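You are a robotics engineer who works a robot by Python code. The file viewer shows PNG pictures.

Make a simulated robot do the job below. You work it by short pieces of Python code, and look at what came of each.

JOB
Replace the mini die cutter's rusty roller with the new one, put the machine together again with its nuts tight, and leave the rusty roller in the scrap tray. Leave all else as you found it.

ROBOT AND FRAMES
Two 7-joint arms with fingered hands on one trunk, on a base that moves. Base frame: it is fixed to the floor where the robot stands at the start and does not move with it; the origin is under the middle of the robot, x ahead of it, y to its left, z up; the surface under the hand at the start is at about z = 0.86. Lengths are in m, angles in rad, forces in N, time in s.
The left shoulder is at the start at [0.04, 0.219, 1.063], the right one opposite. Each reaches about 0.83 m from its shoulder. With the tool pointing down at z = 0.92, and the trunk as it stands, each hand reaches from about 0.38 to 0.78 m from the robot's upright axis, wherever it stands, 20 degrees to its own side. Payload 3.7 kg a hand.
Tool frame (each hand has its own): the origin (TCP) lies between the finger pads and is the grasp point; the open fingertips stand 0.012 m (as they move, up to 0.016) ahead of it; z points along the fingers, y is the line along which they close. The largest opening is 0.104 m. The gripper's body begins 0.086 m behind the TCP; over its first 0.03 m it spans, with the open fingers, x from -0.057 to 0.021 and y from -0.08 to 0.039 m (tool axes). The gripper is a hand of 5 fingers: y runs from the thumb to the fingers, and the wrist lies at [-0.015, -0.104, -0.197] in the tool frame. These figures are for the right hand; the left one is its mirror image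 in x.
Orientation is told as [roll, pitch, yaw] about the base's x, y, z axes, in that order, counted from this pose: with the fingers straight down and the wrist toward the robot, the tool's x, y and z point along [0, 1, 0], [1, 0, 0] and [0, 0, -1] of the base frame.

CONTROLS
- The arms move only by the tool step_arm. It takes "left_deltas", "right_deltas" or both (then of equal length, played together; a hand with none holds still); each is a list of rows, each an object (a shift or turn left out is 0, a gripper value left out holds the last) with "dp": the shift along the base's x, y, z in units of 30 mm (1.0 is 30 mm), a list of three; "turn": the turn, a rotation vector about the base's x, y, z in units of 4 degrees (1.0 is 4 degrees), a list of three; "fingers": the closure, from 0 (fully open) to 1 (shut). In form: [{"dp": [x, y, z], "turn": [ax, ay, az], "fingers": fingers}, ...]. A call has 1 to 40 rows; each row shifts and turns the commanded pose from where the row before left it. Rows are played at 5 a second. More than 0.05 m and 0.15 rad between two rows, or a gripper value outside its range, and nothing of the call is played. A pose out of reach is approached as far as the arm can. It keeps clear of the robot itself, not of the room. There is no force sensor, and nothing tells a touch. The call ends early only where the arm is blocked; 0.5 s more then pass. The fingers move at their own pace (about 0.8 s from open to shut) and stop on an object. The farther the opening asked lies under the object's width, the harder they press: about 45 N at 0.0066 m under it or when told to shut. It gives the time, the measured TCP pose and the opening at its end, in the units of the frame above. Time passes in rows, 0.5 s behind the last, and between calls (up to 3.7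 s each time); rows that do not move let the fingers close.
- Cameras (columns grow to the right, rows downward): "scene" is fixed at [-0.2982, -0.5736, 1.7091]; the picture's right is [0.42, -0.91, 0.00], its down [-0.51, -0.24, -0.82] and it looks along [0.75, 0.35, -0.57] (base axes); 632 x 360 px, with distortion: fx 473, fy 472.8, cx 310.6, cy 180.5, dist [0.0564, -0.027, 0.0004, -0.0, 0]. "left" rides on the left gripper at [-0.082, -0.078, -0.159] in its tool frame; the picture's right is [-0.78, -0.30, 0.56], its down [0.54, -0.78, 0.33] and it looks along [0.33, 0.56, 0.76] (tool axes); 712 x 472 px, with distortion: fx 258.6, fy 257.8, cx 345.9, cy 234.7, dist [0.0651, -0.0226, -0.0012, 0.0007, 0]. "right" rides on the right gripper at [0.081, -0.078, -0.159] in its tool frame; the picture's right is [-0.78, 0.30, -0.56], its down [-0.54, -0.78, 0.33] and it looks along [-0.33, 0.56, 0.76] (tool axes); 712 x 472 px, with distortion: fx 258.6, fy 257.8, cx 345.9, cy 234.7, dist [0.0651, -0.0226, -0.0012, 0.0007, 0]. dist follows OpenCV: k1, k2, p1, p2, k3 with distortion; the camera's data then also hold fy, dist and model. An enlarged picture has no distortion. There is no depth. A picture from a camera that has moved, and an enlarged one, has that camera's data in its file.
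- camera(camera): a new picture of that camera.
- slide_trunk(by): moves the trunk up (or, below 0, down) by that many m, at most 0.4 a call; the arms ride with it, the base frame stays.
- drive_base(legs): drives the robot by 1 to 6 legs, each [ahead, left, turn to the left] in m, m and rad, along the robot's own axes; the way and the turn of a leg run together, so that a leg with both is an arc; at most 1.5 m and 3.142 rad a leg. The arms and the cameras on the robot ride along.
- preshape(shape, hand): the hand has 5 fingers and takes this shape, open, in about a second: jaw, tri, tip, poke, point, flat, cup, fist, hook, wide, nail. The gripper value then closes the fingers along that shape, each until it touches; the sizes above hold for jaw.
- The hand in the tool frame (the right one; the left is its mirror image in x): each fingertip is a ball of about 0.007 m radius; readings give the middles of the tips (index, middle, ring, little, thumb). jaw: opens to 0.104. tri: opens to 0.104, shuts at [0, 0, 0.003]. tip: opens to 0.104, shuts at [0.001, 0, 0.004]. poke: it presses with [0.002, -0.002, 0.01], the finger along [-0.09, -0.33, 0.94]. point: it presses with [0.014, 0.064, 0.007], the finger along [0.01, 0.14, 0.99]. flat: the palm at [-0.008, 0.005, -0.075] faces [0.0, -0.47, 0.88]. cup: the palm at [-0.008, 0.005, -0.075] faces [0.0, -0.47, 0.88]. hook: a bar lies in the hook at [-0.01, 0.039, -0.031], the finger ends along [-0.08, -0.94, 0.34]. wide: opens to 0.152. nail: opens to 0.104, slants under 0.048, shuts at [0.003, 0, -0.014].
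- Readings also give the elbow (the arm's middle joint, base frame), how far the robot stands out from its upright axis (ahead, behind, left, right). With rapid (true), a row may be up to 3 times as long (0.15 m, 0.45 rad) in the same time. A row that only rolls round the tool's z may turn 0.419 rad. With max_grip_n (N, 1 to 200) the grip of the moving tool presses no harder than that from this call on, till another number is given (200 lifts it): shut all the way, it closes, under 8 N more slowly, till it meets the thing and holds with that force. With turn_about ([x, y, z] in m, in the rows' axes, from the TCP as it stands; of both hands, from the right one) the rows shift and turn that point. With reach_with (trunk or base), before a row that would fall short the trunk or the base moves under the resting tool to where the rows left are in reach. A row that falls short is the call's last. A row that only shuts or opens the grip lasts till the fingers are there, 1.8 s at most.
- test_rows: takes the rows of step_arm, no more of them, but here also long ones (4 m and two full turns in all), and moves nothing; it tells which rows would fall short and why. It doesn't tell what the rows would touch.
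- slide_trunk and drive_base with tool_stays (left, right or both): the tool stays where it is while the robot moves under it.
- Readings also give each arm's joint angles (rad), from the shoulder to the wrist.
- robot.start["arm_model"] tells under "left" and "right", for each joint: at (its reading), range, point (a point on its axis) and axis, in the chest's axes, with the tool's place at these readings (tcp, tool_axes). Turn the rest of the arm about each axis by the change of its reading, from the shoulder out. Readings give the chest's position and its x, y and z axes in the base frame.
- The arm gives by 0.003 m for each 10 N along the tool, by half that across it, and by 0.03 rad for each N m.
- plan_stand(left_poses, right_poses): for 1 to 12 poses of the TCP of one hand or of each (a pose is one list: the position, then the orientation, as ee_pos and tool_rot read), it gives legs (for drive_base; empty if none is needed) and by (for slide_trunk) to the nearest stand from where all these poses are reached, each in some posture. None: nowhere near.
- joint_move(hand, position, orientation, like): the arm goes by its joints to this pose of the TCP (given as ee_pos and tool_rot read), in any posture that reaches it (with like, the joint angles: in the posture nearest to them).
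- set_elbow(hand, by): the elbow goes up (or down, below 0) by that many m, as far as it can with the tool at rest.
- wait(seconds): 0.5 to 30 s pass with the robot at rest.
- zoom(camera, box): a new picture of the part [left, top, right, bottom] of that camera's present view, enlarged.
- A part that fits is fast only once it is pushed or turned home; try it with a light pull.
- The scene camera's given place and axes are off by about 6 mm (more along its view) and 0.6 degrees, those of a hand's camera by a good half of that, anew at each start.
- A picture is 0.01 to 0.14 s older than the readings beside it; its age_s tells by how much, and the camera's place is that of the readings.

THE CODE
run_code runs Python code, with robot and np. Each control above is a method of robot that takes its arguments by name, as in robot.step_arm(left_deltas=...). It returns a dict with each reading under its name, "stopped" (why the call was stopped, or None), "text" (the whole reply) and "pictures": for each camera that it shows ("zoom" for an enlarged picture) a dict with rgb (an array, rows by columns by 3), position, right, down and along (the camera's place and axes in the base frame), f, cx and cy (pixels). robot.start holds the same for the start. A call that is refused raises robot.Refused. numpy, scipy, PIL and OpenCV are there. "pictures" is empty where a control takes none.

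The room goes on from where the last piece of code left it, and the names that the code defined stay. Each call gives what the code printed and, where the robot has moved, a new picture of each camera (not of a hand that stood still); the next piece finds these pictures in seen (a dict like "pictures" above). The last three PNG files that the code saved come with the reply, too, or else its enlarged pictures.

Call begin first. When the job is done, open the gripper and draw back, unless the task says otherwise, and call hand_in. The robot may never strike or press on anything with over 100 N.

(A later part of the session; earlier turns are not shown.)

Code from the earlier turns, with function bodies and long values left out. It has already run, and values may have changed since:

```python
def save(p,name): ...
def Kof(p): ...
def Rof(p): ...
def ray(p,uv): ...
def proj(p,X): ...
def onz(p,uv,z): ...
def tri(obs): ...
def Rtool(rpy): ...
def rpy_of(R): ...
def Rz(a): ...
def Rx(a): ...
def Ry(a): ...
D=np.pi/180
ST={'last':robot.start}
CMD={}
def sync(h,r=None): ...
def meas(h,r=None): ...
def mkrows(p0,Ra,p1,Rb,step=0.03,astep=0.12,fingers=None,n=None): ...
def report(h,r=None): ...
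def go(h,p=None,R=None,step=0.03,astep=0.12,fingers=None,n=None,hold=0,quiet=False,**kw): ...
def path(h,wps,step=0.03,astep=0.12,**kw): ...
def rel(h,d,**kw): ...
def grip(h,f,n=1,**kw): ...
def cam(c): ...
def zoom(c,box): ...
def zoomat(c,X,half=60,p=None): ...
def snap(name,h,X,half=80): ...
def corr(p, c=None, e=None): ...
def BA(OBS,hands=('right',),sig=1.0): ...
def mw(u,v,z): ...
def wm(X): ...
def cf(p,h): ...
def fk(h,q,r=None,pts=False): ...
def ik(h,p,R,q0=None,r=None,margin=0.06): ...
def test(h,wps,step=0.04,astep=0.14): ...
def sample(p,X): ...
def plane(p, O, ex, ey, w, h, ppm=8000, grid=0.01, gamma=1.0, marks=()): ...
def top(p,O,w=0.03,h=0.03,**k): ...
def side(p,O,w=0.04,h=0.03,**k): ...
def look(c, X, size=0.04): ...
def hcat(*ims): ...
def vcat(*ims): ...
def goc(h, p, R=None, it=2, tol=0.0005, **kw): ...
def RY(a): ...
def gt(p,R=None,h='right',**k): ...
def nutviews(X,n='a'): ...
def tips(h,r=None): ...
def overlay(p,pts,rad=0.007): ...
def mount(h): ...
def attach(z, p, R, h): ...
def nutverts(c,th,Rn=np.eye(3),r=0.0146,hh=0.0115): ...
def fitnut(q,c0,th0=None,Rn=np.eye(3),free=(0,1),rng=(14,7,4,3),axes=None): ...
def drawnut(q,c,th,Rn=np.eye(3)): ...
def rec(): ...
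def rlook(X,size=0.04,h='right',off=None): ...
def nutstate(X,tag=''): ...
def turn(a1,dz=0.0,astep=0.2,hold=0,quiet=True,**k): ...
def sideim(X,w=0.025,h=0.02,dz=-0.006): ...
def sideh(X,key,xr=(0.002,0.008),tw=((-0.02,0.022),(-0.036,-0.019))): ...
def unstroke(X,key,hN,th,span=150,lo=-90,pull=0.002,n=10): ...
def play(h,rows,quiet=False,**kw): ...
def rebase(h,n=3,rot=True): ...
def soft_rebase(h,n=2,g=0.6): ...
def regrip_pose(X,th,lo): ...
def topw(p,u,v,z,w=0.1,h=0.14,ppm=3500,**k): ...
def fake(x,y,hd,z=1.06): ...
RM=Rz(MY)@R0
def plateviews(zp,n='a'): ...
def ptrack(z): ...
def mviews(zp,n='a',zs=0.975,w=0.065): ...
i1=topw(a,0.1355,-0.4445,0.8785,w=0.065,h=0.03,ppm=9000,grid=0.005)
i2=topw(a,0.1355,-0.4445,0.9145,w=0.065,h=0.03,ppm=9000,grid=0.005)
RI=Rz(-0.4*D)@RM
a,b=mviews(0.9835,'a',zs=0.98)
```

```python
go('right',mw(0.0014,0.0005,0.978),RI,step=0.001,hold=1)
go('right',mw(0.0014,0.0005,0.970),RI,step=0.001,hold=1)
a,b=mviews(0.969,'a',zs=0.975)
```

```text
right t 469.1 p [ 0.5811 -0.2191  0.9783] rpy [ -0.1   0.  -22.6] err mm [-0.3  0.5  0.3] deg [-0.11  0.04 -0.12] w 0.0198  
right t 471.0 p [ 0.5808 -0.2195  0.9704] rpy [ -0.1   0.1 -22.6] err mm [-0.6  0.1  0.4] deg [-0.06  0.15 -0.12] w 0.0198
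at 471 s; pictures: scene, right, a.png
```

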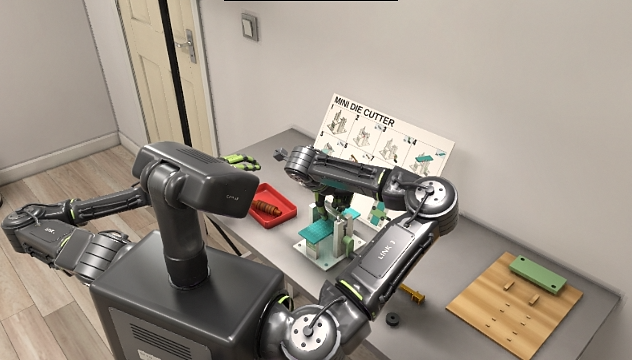

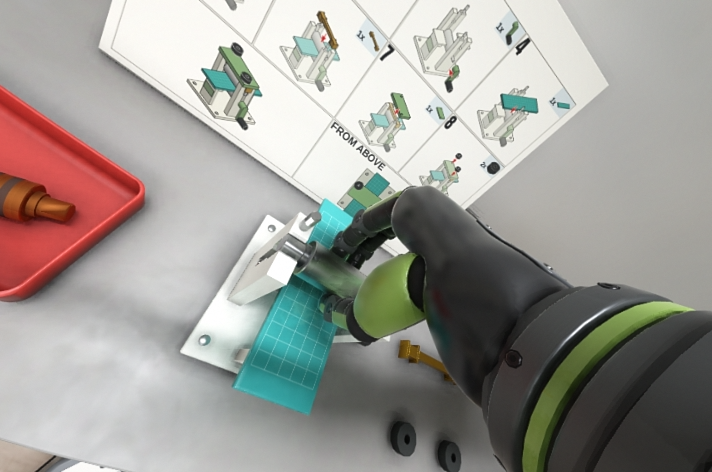

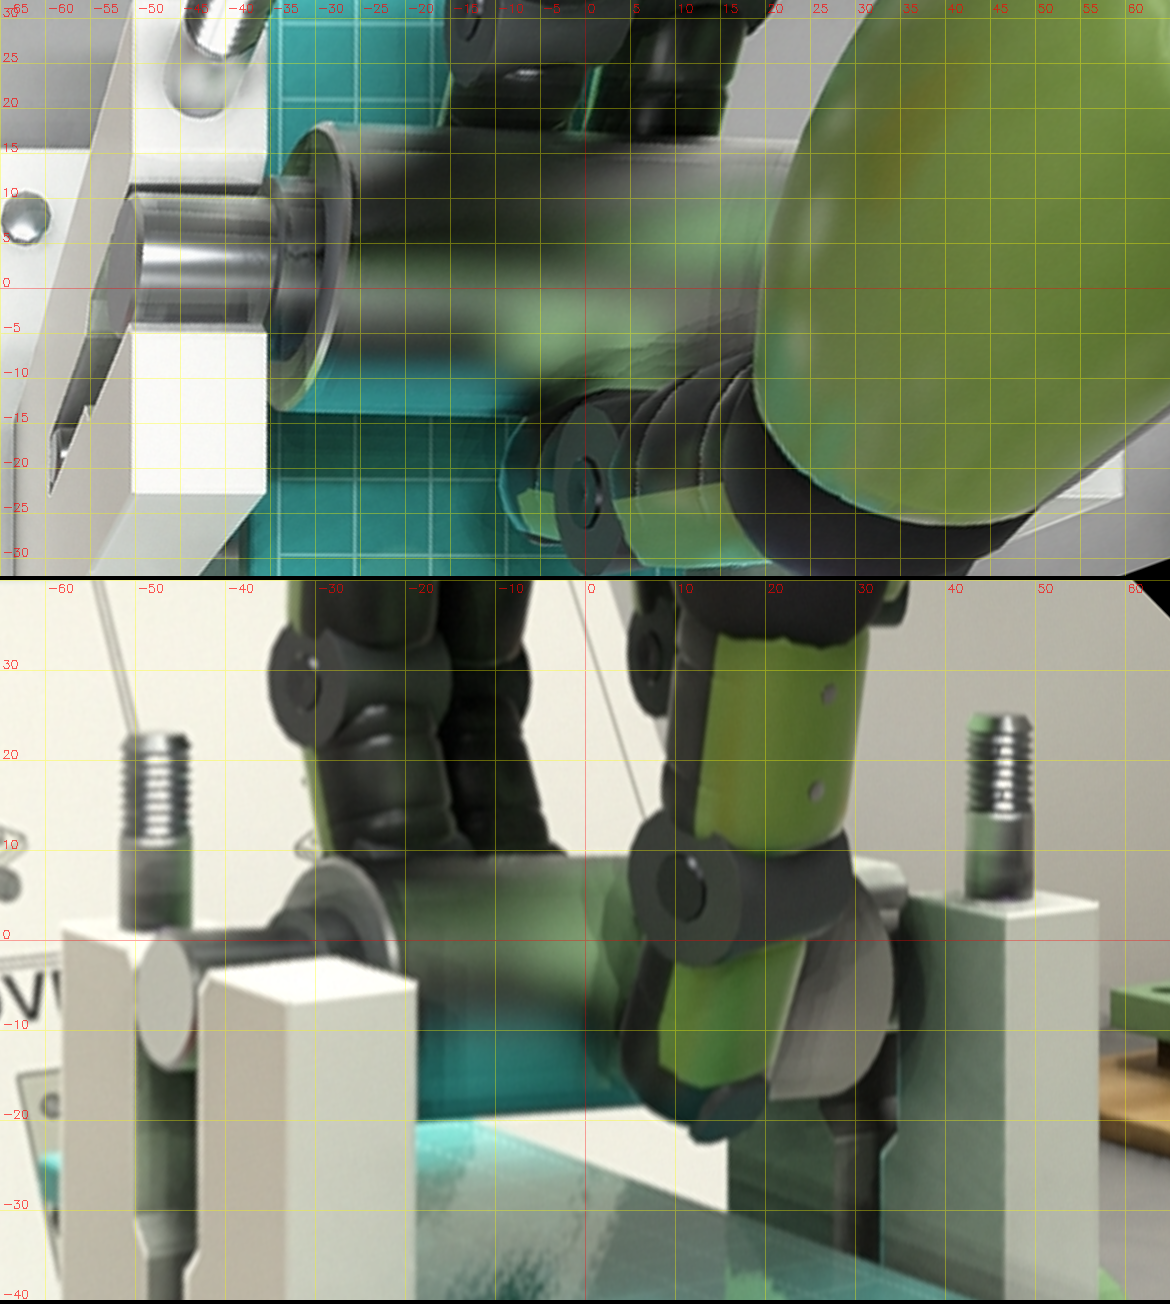

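```python
go('right',mw(0.0012,0.0001,0.966),RI,step=0.001,hold=1)
a,b=mviews(0.965,'a',zs=0.975)
s=look('scene',mw(0,-0.02,0.97),0.05); save(s,'b.png')
```

```text
right t 472.4 p [ 0.5812 -0.2207  0.9666] rpy [ -0.2   0.1 -22.4] err mm [ 0.2 -0.8  0.6] deg [-0.12  0.17  0.05] w 0.0198
at 472 s; pictures: scene, right, a.png, b.png
```

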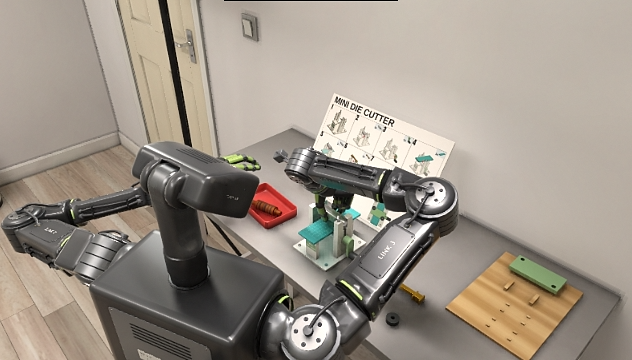

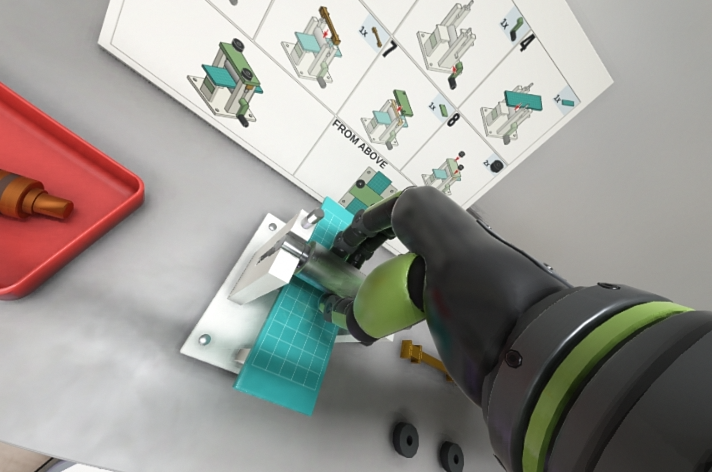

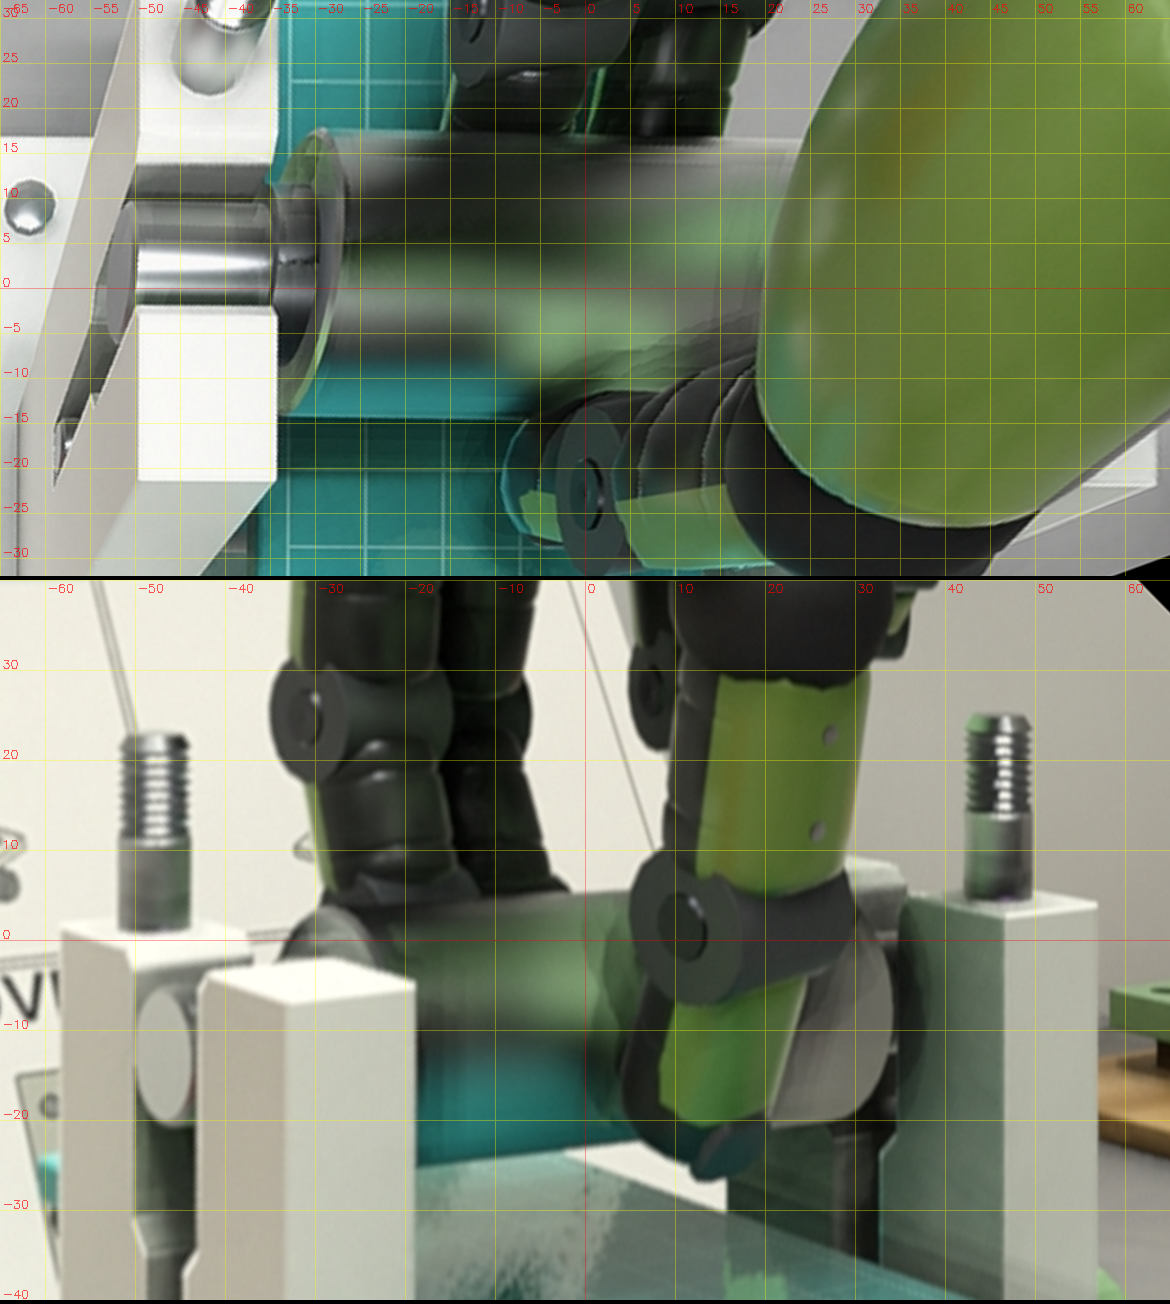

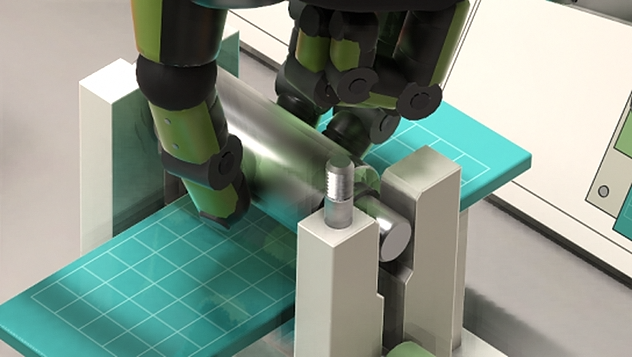

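```python
go('right',mw(0.0012,0.0002,0.958),RI,step=0.001,hold=1)
go('right',mw(0.0012,0.0002,0.9545),RI,step=0.0007,hold=1)
a,b=mviews(0.9525,'a',zs=0.965)
s=look('scene',mw(0,-0.02,0.97),0.05); save(s,'b.png')
```

```text
right t 474.5 p [ 0.5806 -0.2201  0.9574] rpy [ -0.1   0.1 -22.5] err mm [-0.5 -0.3 -0.6] deg [-0.01  0.13 -0.01] w 0.0198  
right t 475.8 p [ 0.5805 -0.2207  0.9552] rpy [ -0.1   0.1 -22.5] err mm [-0.6 -0.9  0.7] deg [-0.01  0.13 -0.01] w 0.0196
at 476 s; pictures: scene, right, a.png, b.png
```

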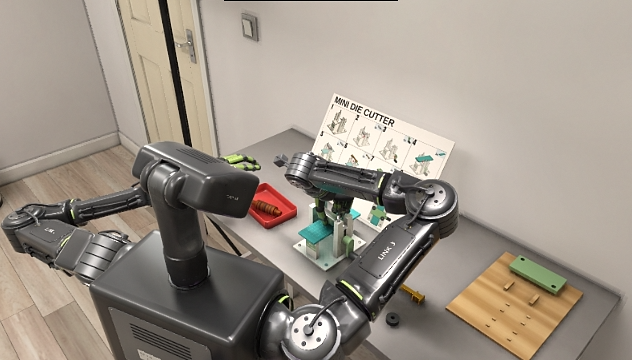

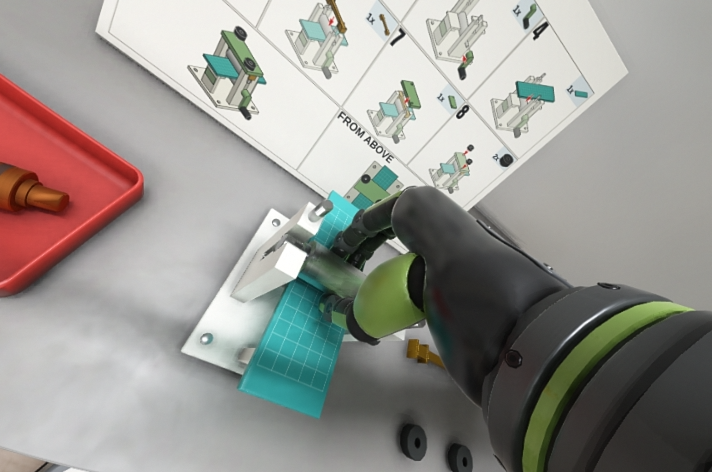

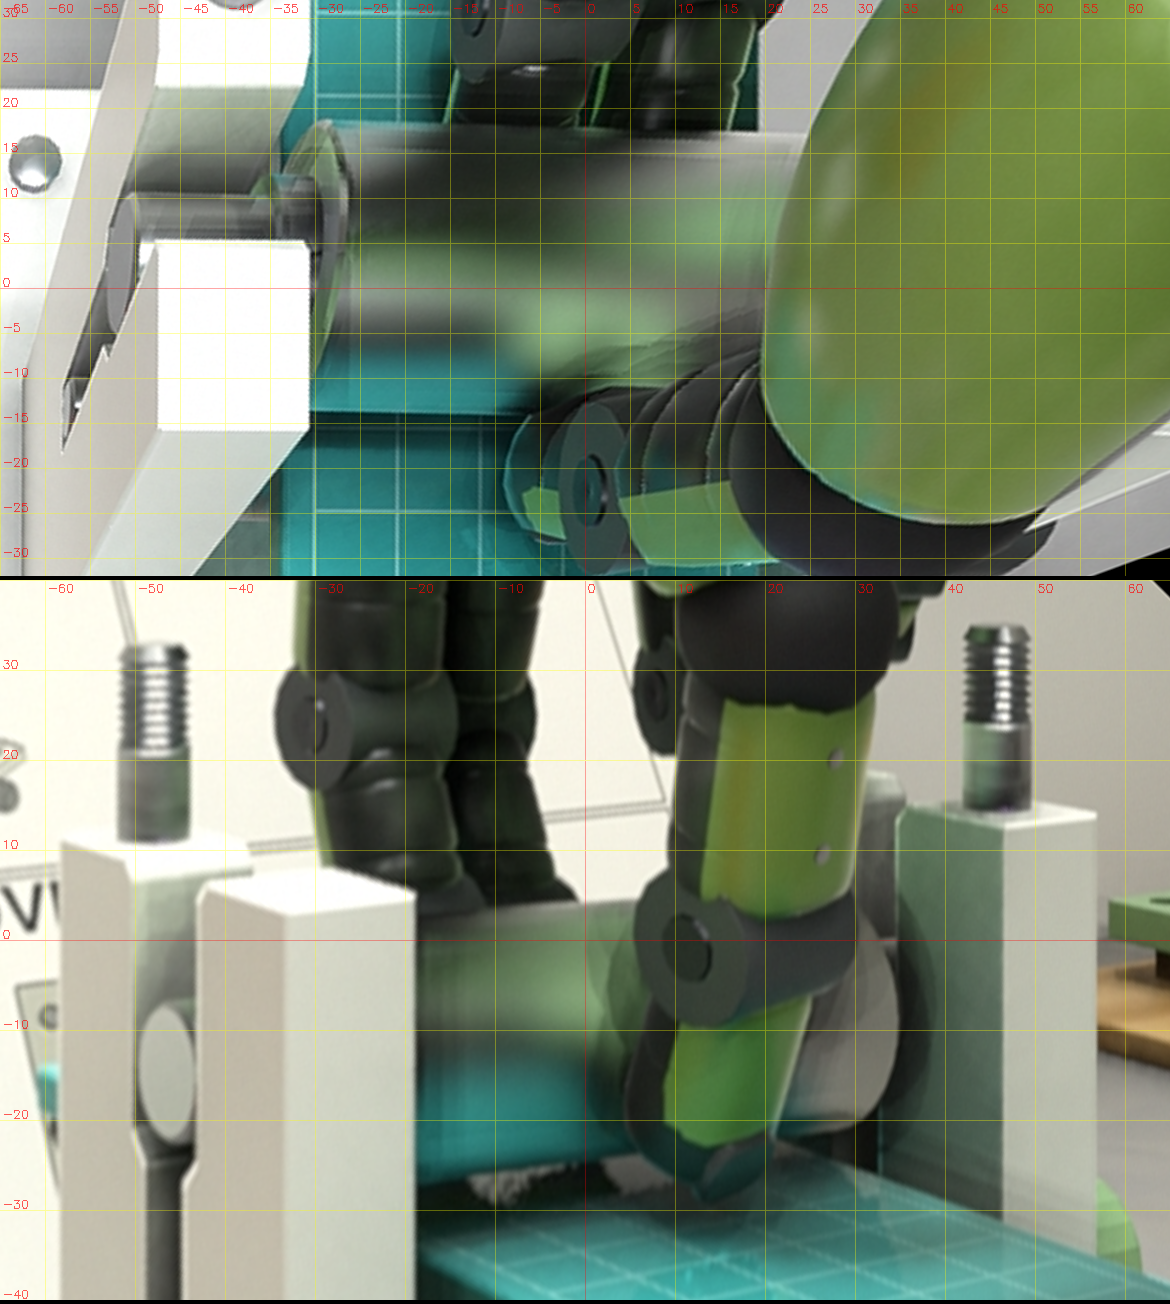

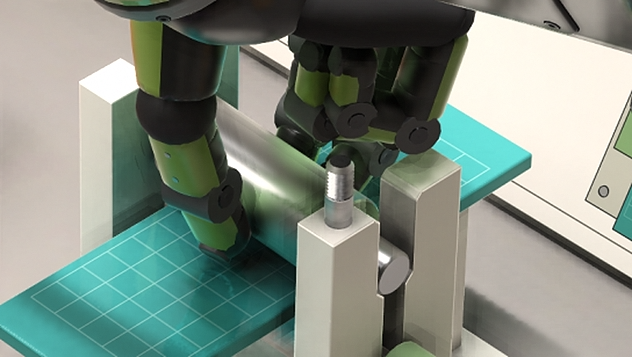

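```python
go('right',mw(0.0012,0.0,0.9535),RI,hold=1)
grip('right',1.0,3,max_grip_n=5)
grip('right',1.0,3,max_grip_n=2)
grip('right',0.7,2); grip('right',0.56,2,max_grip_n=12)
a,b=mviews(0.9525,'a',zs=0.965)
go('right',mw(0.0012,0.0,1.03),RM,step=0.008)
go('right',mw(0.05,-0.07,1.035),RM,hold=1); rel('right',[0,0,0.002],hold=1); rebase('right',3)
a=rlook(mw(0,0,0.96),0.07); b=look('left',mw(0,0,0.965),0.065)
save(vcat(topw(a,0,0,0.9535,w=0.065,h=0.035,ppm=9000,grid=0.005),side(b,mw(0,0,0.965),0.065,0.04,ppm=9000)),'b.png')
```

```text
right t 476.3 p [ 0.5809 -0.2203  0.955 ] rpy [ -0.1   0.2 -22.5] err mm [-0.1 -0.3  1.5] deg [ 0.01  0.18 -0.01] w 0.0196  
right t 477.3 p [ 0.581  -0.2205  0.9552] rpy [ -0.1   0.1 -22.5] err mm [-0.  -0.5  1.7] deg [-0.01  0.13 -0.07] w 0.0213  
right t 478.4 p [ 0.5809 -0.2203  0.9552] rpy [ -0.2   0.1 -22.5] err mm [-0.1 -0.3  1.7] deg [-0.11  0.17 -0.07] w 0.0223  
right t 479.9 p [ 0.5814 -0.2192  0.9538] rpy [ -0.1   0.1 -22.5] err mm [0.4 0.8 0.3] deg [-0.01  0.13 -0.07] w 0.0289  
right t 480.8 p [ 0.5814 -0.2191  0.9538] rpy [ -0.1   0.1 -22.5] err mm [0.4 0.9 0.3] deg [-0.01  0.13 -0.07] w 0.0427  
right t 483.3 p [ 0.5813 -0.2203  1.0319] rpy [ -0.2   0.  -22.1] err mm [ 0.3 -0.3  1.9] deg [-0.16  0.06 -0.01] w 0.0427  
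right t 484.4 p [ 0.6006 -0.3044  1.0358] rpy [ -0.1   0.2 -21.9] err mm [ 0.6 -1.2  0.8] deg [-0.02  0.26  0.16] w 0.0427  
right t 484.8 p [ 0.601  -0.3036  1.0369] rpy [ -0.1   0.2 -22. ] err mm [ 1.  -0.4 -0.1] deg [-0.04  0.2   0.05] w 0.0427  
rebase [ 0.7 -0.7  0.9] [-0.07  0.17  0.07] sd [0.3 0.4 0.8]
at 485 s; pictures: scene, right, a.png, b.png
```

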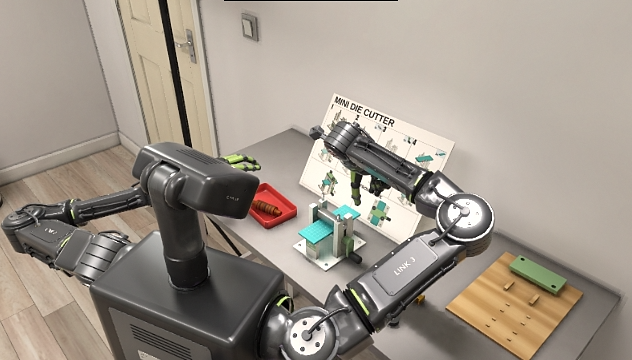

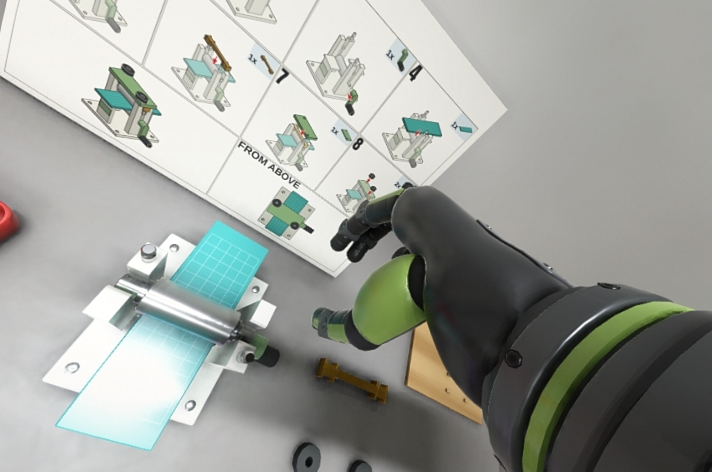

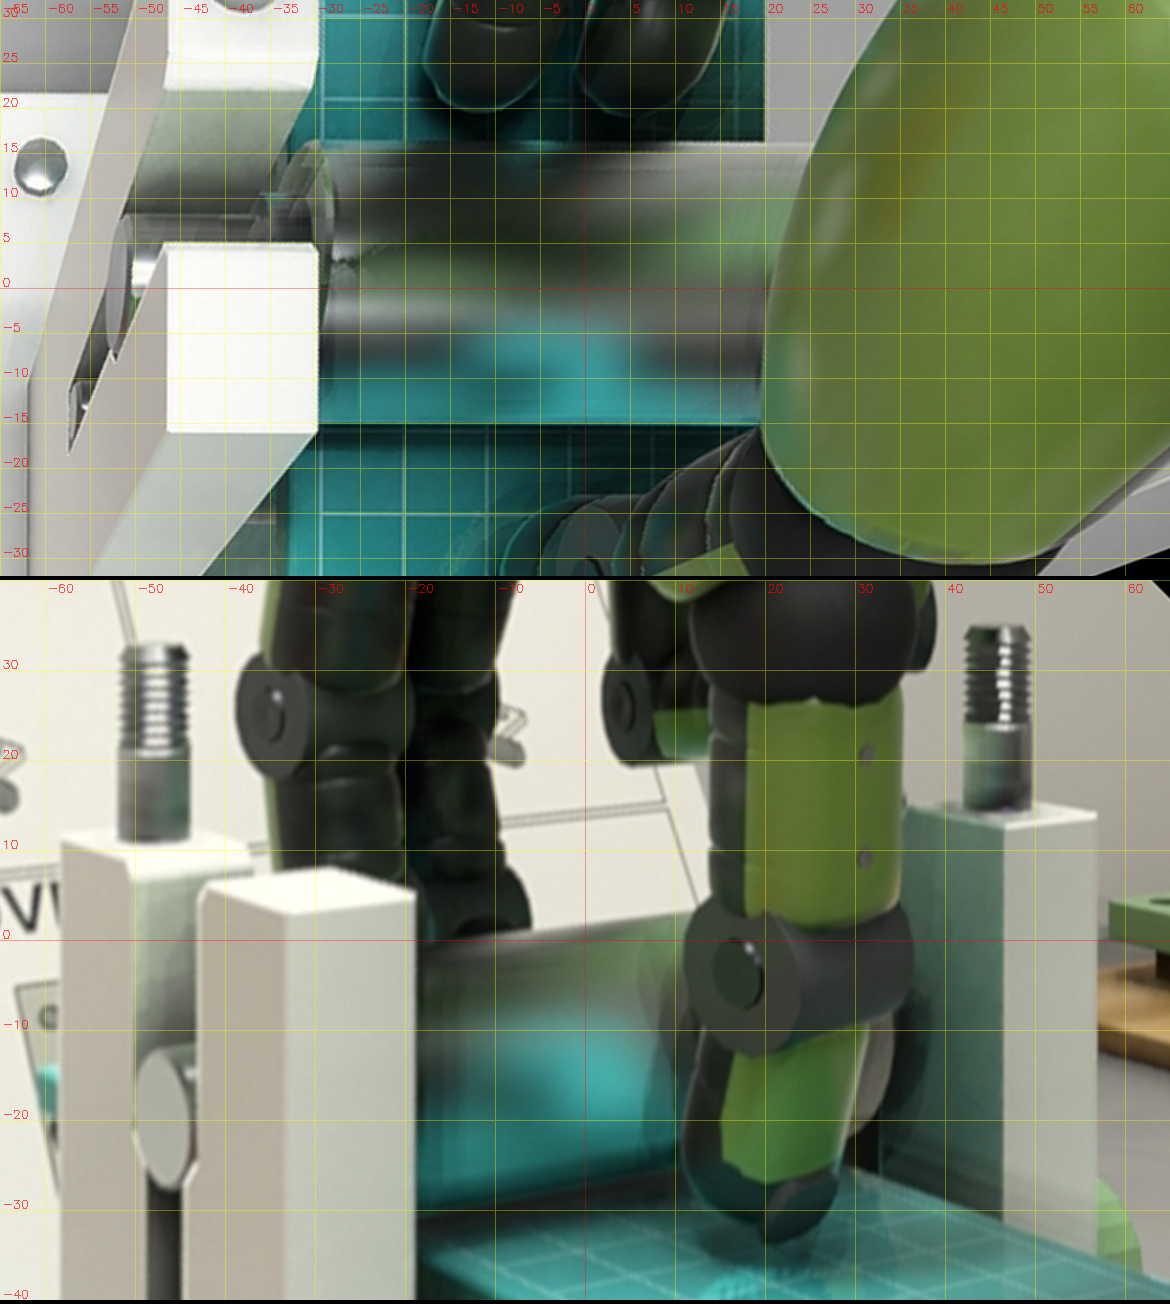

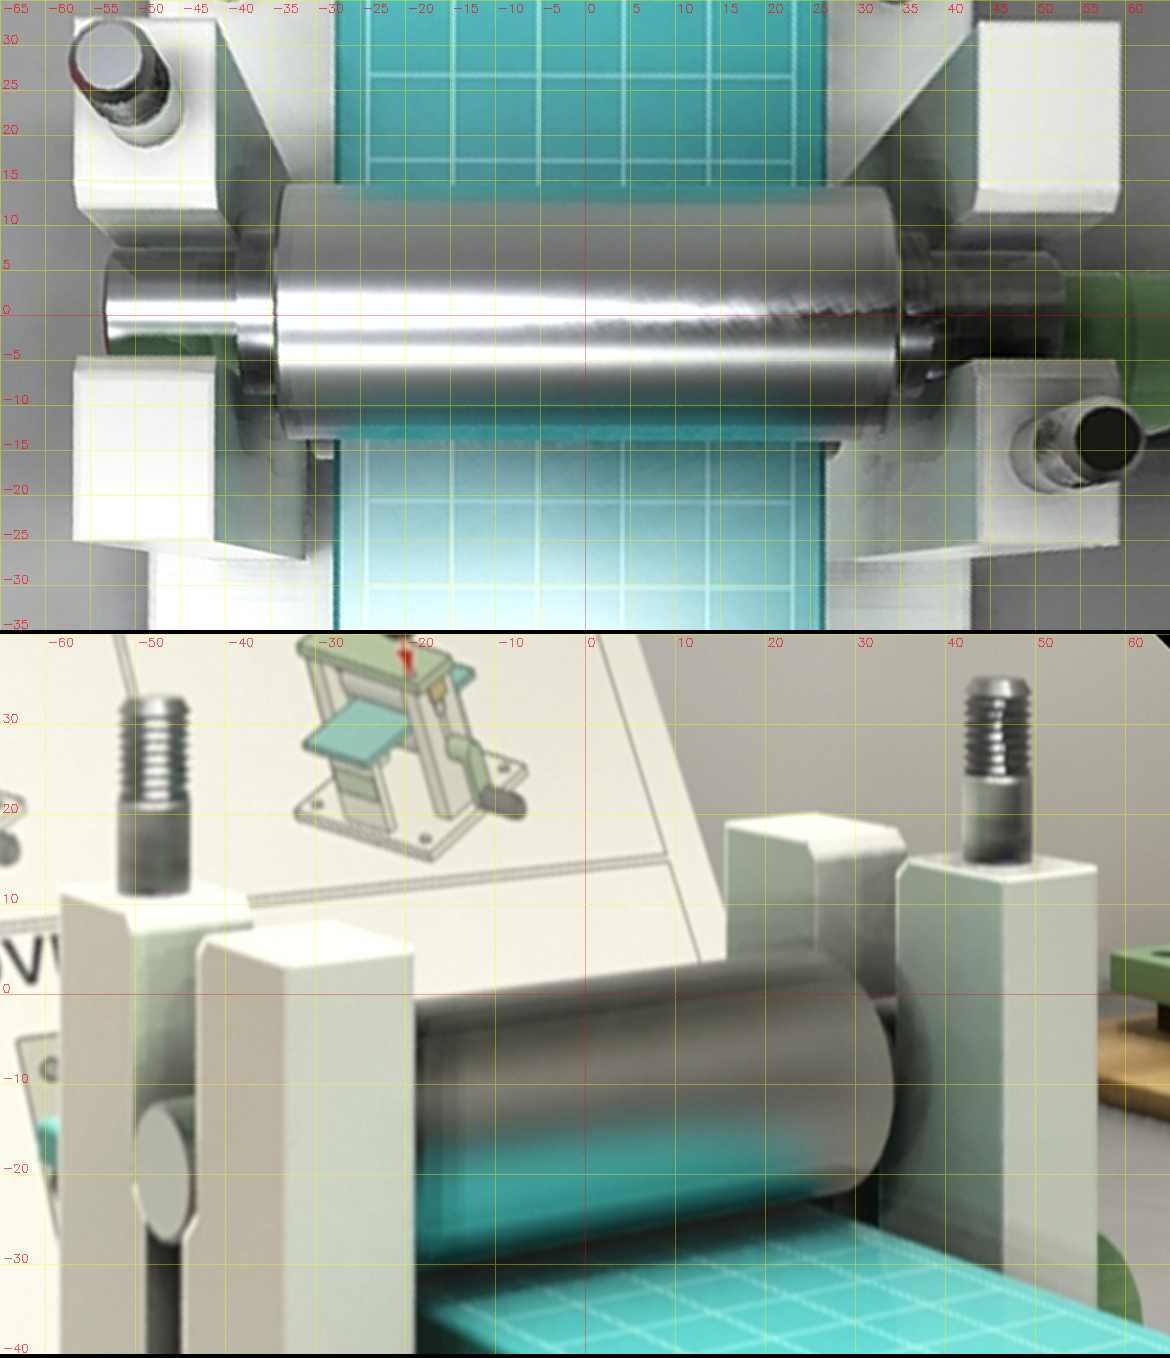

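```python
go('right',mw(0.03,-0.25,1.03),RM,step=0.025,fingers=0.68)
go('right',mw(0.014,-0.2248,0.93),RM,step=0.02,hold=1)
go('right',mw(0.014,-0.2248,0.915),RM,step=0.01,hold=1)
go('right',mw(0.014,-0.2248,0.905),RM,step=0.01,hold=1); rebase('right',3)
go('right',mw(0.014,-0.2248,0.895),RM,step=0.01,hold=1)
a=rlook(mw(0.012,-0.21,0.878),0.06); save(topw(a,0.012,-0.225,0.878,w=0.065,h=0.032,ppm=9000,grid=0.005),'a.png')
```

```text
right t 487.6 p [ 0.5135 -0.4637  1.0304] rpy [ -0.1   0.2 -22. ] err mm [-0.4 -1.2  0.4] deg [0.01 0.18 0.05] w 0.0329  
right t 489.2 p [ 0.5082 -0.4312  0.9305] rpy [ -0.1   0.2 -22. ] err mm [-0.3  1.9  0.5] deg [0.01 0.18 0.05] w 0.0329  
right t 489.8 p [ 0.5076 -0.4329  0.9146] rpy [ -0.1   0.2 -22. ] err mm [-0.9  0.2 -0.4] deg [0.01 0.18 0.05] w 0.0329  
right t 490.4 p [ 0.5081 -0.4331  0.9054] rpy [ -0.1   0.2 -22. ] err mm [-0.4  0.   0.4] deg [0.01 0.18 0.05] w 0.0329  
rebase [-0.5  0.7  0.2] [0.01 0.18 0.05] sd [0.3 0.9 0.4]
right t 491.2 p [ 0.5082 -0.4343  0.8964] rpy [  0.2  -0.2 -22.6] err mm [-0.3 -1.2  1.4] deg [ 0.13 -0.3  -0.52] w 0.0329
at 491 s; pictures: scene, right, a.png
```

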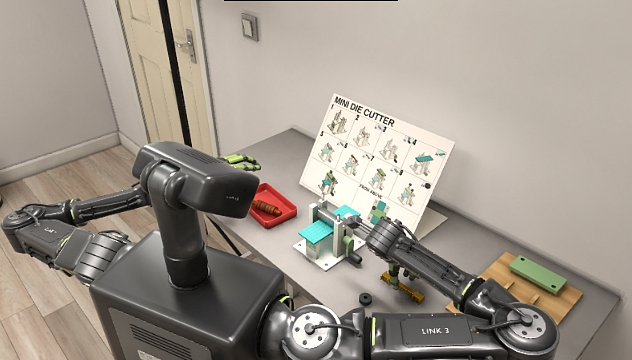

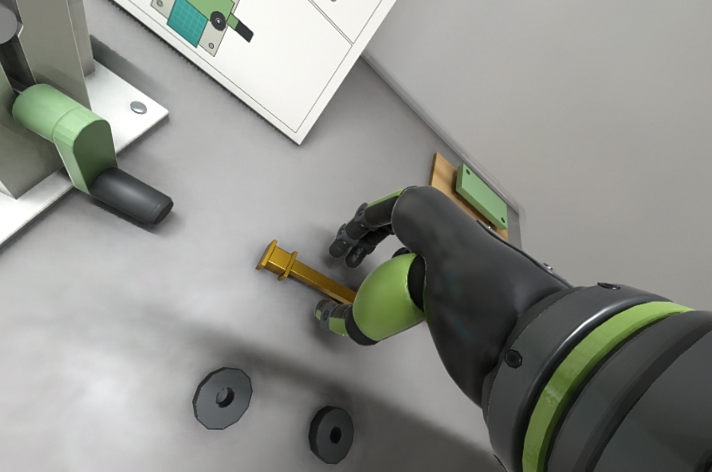

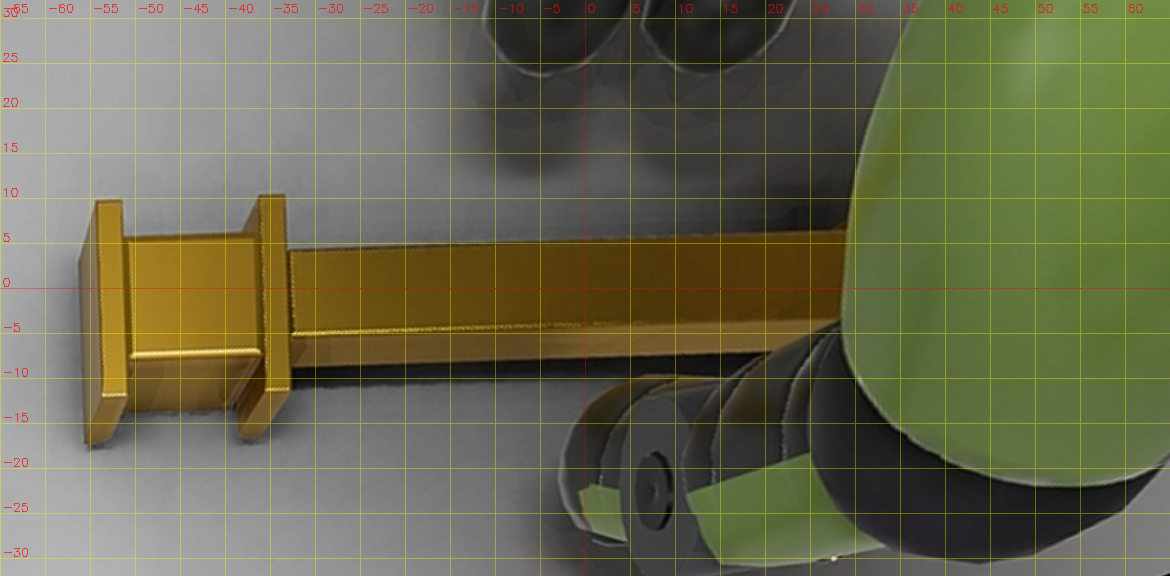

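```python
go('right',mw(0.0148,-0.2260,0.8775),RM,step=0.004,hold=1)
grip('right',1.0,3,max_grip_n=8); print(ST['last']['right_fingertips'])
a=rlook(mw(0.012,-0.21,0.878),0.06); i1=topw(a,0.0125,-0.226,0.878,w=0.065,h=0.025,ppm=9000,grid=0.005)
rel('right',[0,0,0.006],step=0.0015); rel('right',[0,0,0.024],step=0.005,hold=2); print(ST['last']['right_fingertips'])
a=rlook(mw(0.012,-0.21,0.908),0.06); i2=topw(a,0.0125,-0.226,0.908,w=0.065,h=0.025,ppm=9000,grid=0.005)
save(vcat(i1,i2),'a.png')
```

```text
right t 492.6 p [ 0.5098 -0.4347  0.8776] rpy [  0.2  -0.2 -22.6] err mm [ 1.  -0.2  0.1] deg [ 0.13 -0.3  -0.52] w 0.0329  
right t 494.8 p [ 0.51   -0.4347  0.8775] rpy [  0.2  -0.3 -22.6] err mm [ 1.2 -0.2  0. ] deg [ 0.1  -0.35 -0.52] w 0.0058  
[[0.0094, 0.009, 0.004], [-0.0091, 0.0095, 0.0042], [-0.0249, -0.0073, -0.0623], [-0.0361, -0.008, -0.0673], [-0.0001, -0.0115, 0.0023]]
right t 495.9 p [ 0.5096 -0.435   0.8838] rpy [  0.2  -0.3 -22.6] err mm [ 0.8 -0.5  0.3] deg [ 0.1  -0.35 -0.52] w 0.0058  
right t 497.4 p [ 0.5093 -0.4356  0.9073] rpy [  0.2  -0.3 -22.6] err mm [ 0.5 -1.1 -0.2] deg [ 0.1  -0.35 -0.52] w 0.0058  
[[0.0094, 0.009, 0.004], [-0.0091, 0.0095, 0.0042], [-0.0247, -0.005, -0.0651], [-0.0377, -0.0064, -0.0709], [-0.0001, -0.0115, 0.0023]]
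at 497 s; pictures: scene, right, a.png
```

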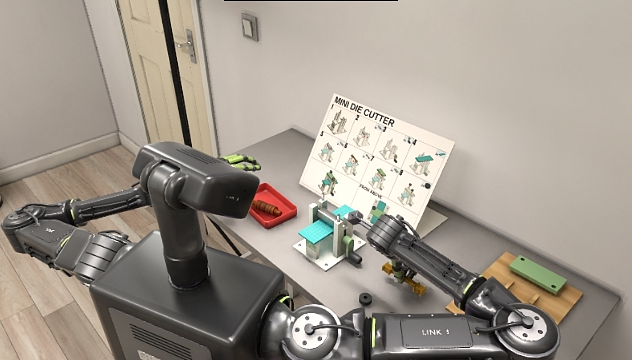

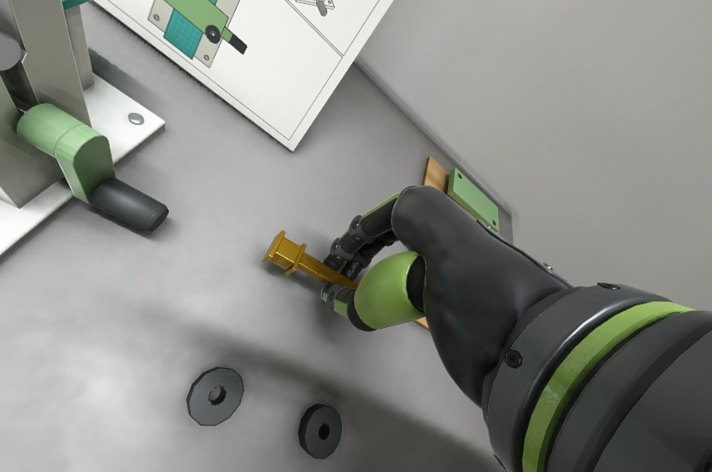

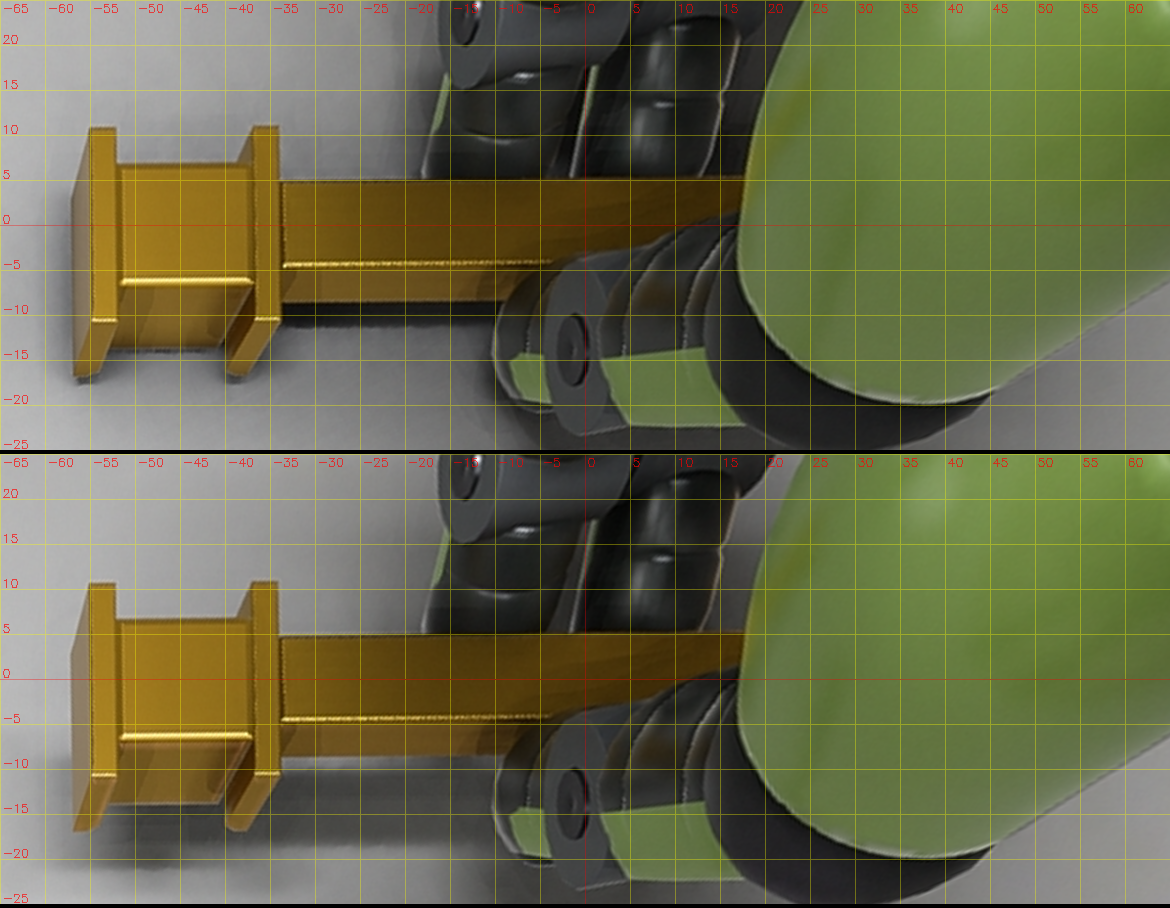

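```python
RYI=Rz(-0.6*D)@RM
path('right',[(mw(0.015,-0.225,1.04),RM),(mw(0.0015,0.0004,1.04),RYI)],step=0.02)
go('right',mw(0.0015,0.0004,1.03),RYI,step=0.005,hold=1)
go('right',mw(0.0015,0.0004,1.02),RYI,step=0.005,hold=1); rel('right',[0,0,-0.003],hold=1); rebase('right',3)
go('right',mw(0.0015,0.0004,1.000),RYI,step=0.003,hold=2)
def yviews(n='a'):
    zt=CMD['right'][0][2]+0.0005
    a=rlook(mw(0,0.025,0.985),0.04); b=look('left',mw(0,0,0.985),0.055)
    i1=topw(a,0,0.03,zt,w=0.035,h=0.03,ppm=10000,grid=0.005); i2=topw(a,0,0.03,0.979,w=0.035,h=0.03,ppm=10000,grid=0.005)
    save(vcat(hcat(i1,i2),side(b,mw(0,0,0.985),0.065,0.025,ppm=10800)),n+'.png'); return a,b
a,b=yviews()
```

```text
right t 501.8 p [ 0.5833 -0.2204  1.0389] rpy [  0.1  -0.2 -22.6] err mm [ 1.9 -0.7 -1.1] deg [ 0.02 -0.26  0.08] w 0.0046  
right t 503.6 p [ 0.5814 -0.2205  1.0297] rpy [  0.   -0.2 -23. ] err mm [-0.  -0.8 -0.3] deg [-0.07 -0.16 -0.33] w 0.0045  
right t 504.3 p [ 0.5818 -0.2203  1.0183] rpy [  0.   -0.1 -23. ] err mm [ 0.4 -0.6 -1.7] deg [-0.02 -0.05 -0.33] w 0.0045  
right t 504.7 p [ 0.5818 -0.2217  1.0162] rpy [  0.   -0.2 -23. ] err mm [ 0.4 -2.  -0.8] deg [-0.07 -0.16 -0.33] w 0.0045  
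rebase [ 0.2 -1.1 -0.9] [-0.05 -0.12 -0.33] sd [0.2 0.6 0.6]
right t 506.5 p [ 0.5816 -0.2199  1.0012] rpy [ -0.1  -0.2 -22.5] err mm [ 0.2 -0.2  1.2] deg [-0.14 -0.19  0.19] w 0.0042
at 507 s; pictures: scene, right, a.png
```

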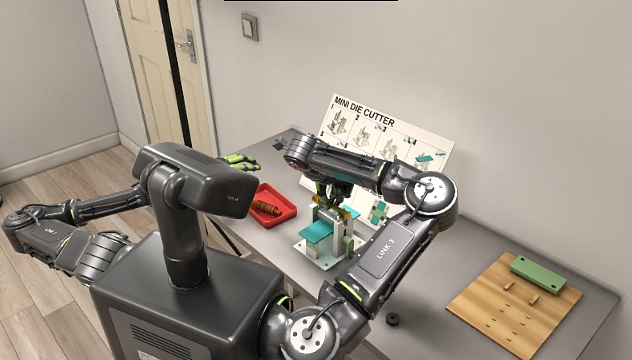

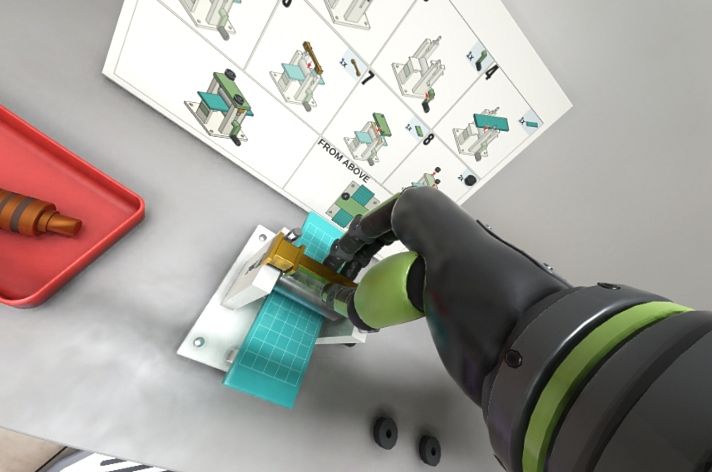

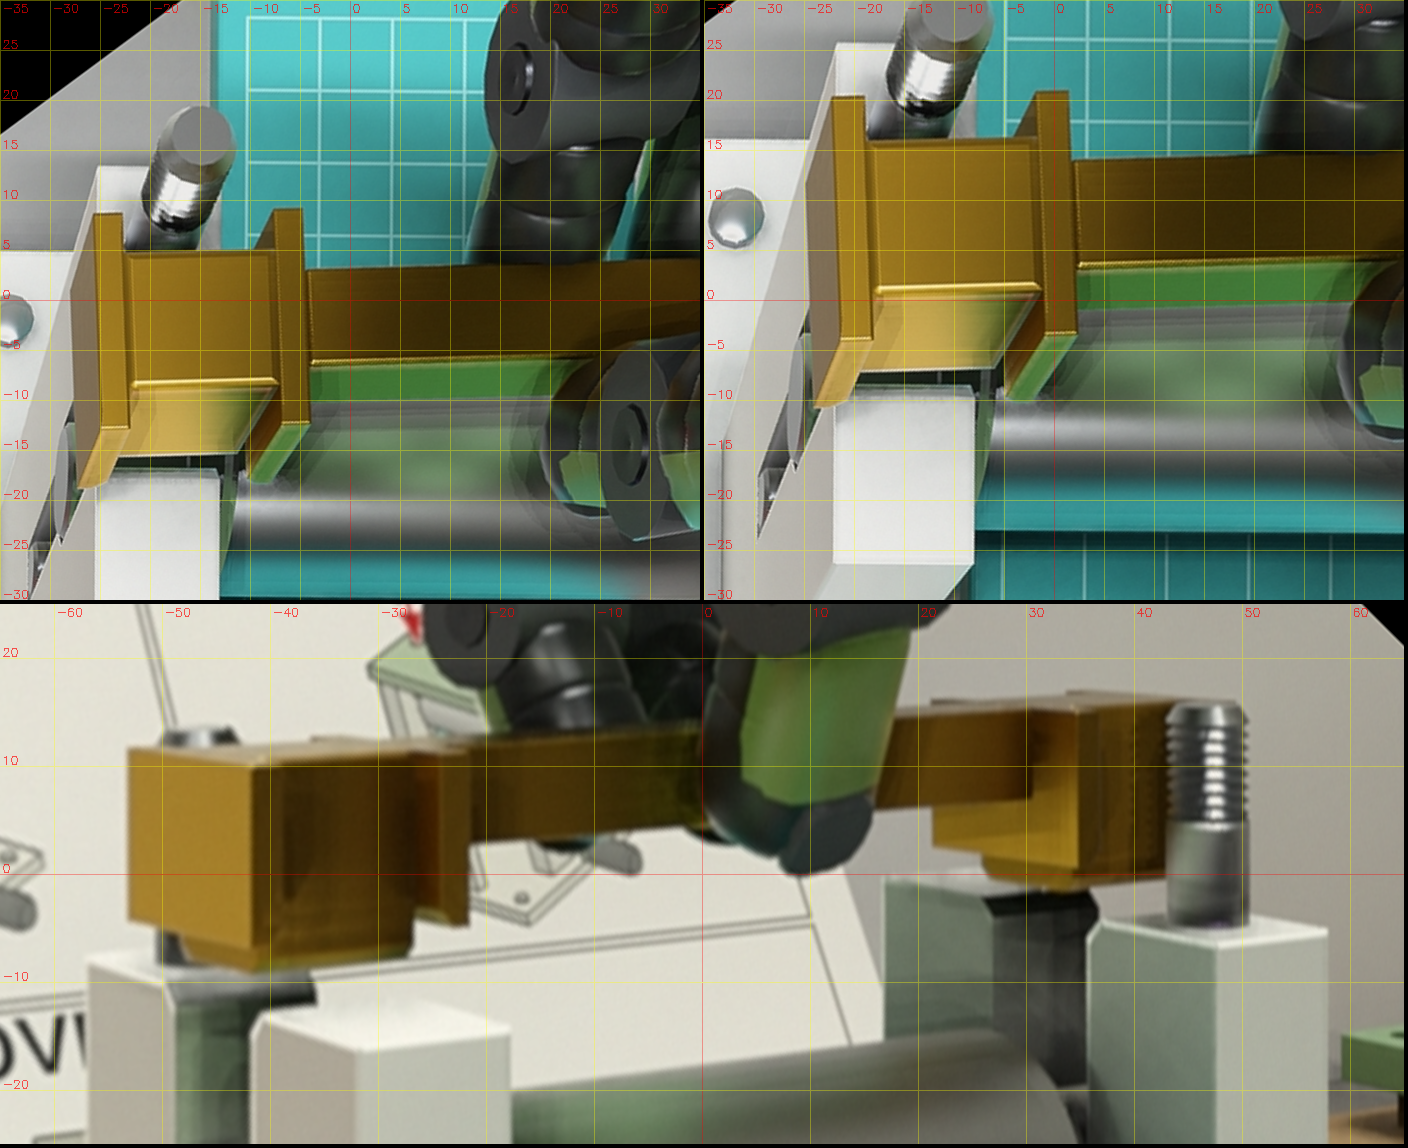

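```python
RYI=Rz(-2.3*D)@RM
go('right',mw(0.0017,0.0006,0.9985),RYI,hold=1)
go('right',mw(0.0017,0.0006,0.9955),RYI,step=0.001,hold=1)
a,b=yviews()
```

```text
right t 507.0 p [ 0.5811 -0.2197  0.999 ] rpy [ -0.2  -0.1 -24.1] err mm [-0.6 -0.1  0.5] deg [-0.18  0.02  0.29] w 0.0042  
right t 507.9 p [ 0.5813 -0.2205  0.9967] rpy [ -0.2  -0.1 -24. ] err mm [-0.4 -0.9  1.2] deg [-0.2  -0.03  0.34] w 0.0042
at 508 s; pictures: scene, right, a.png
```

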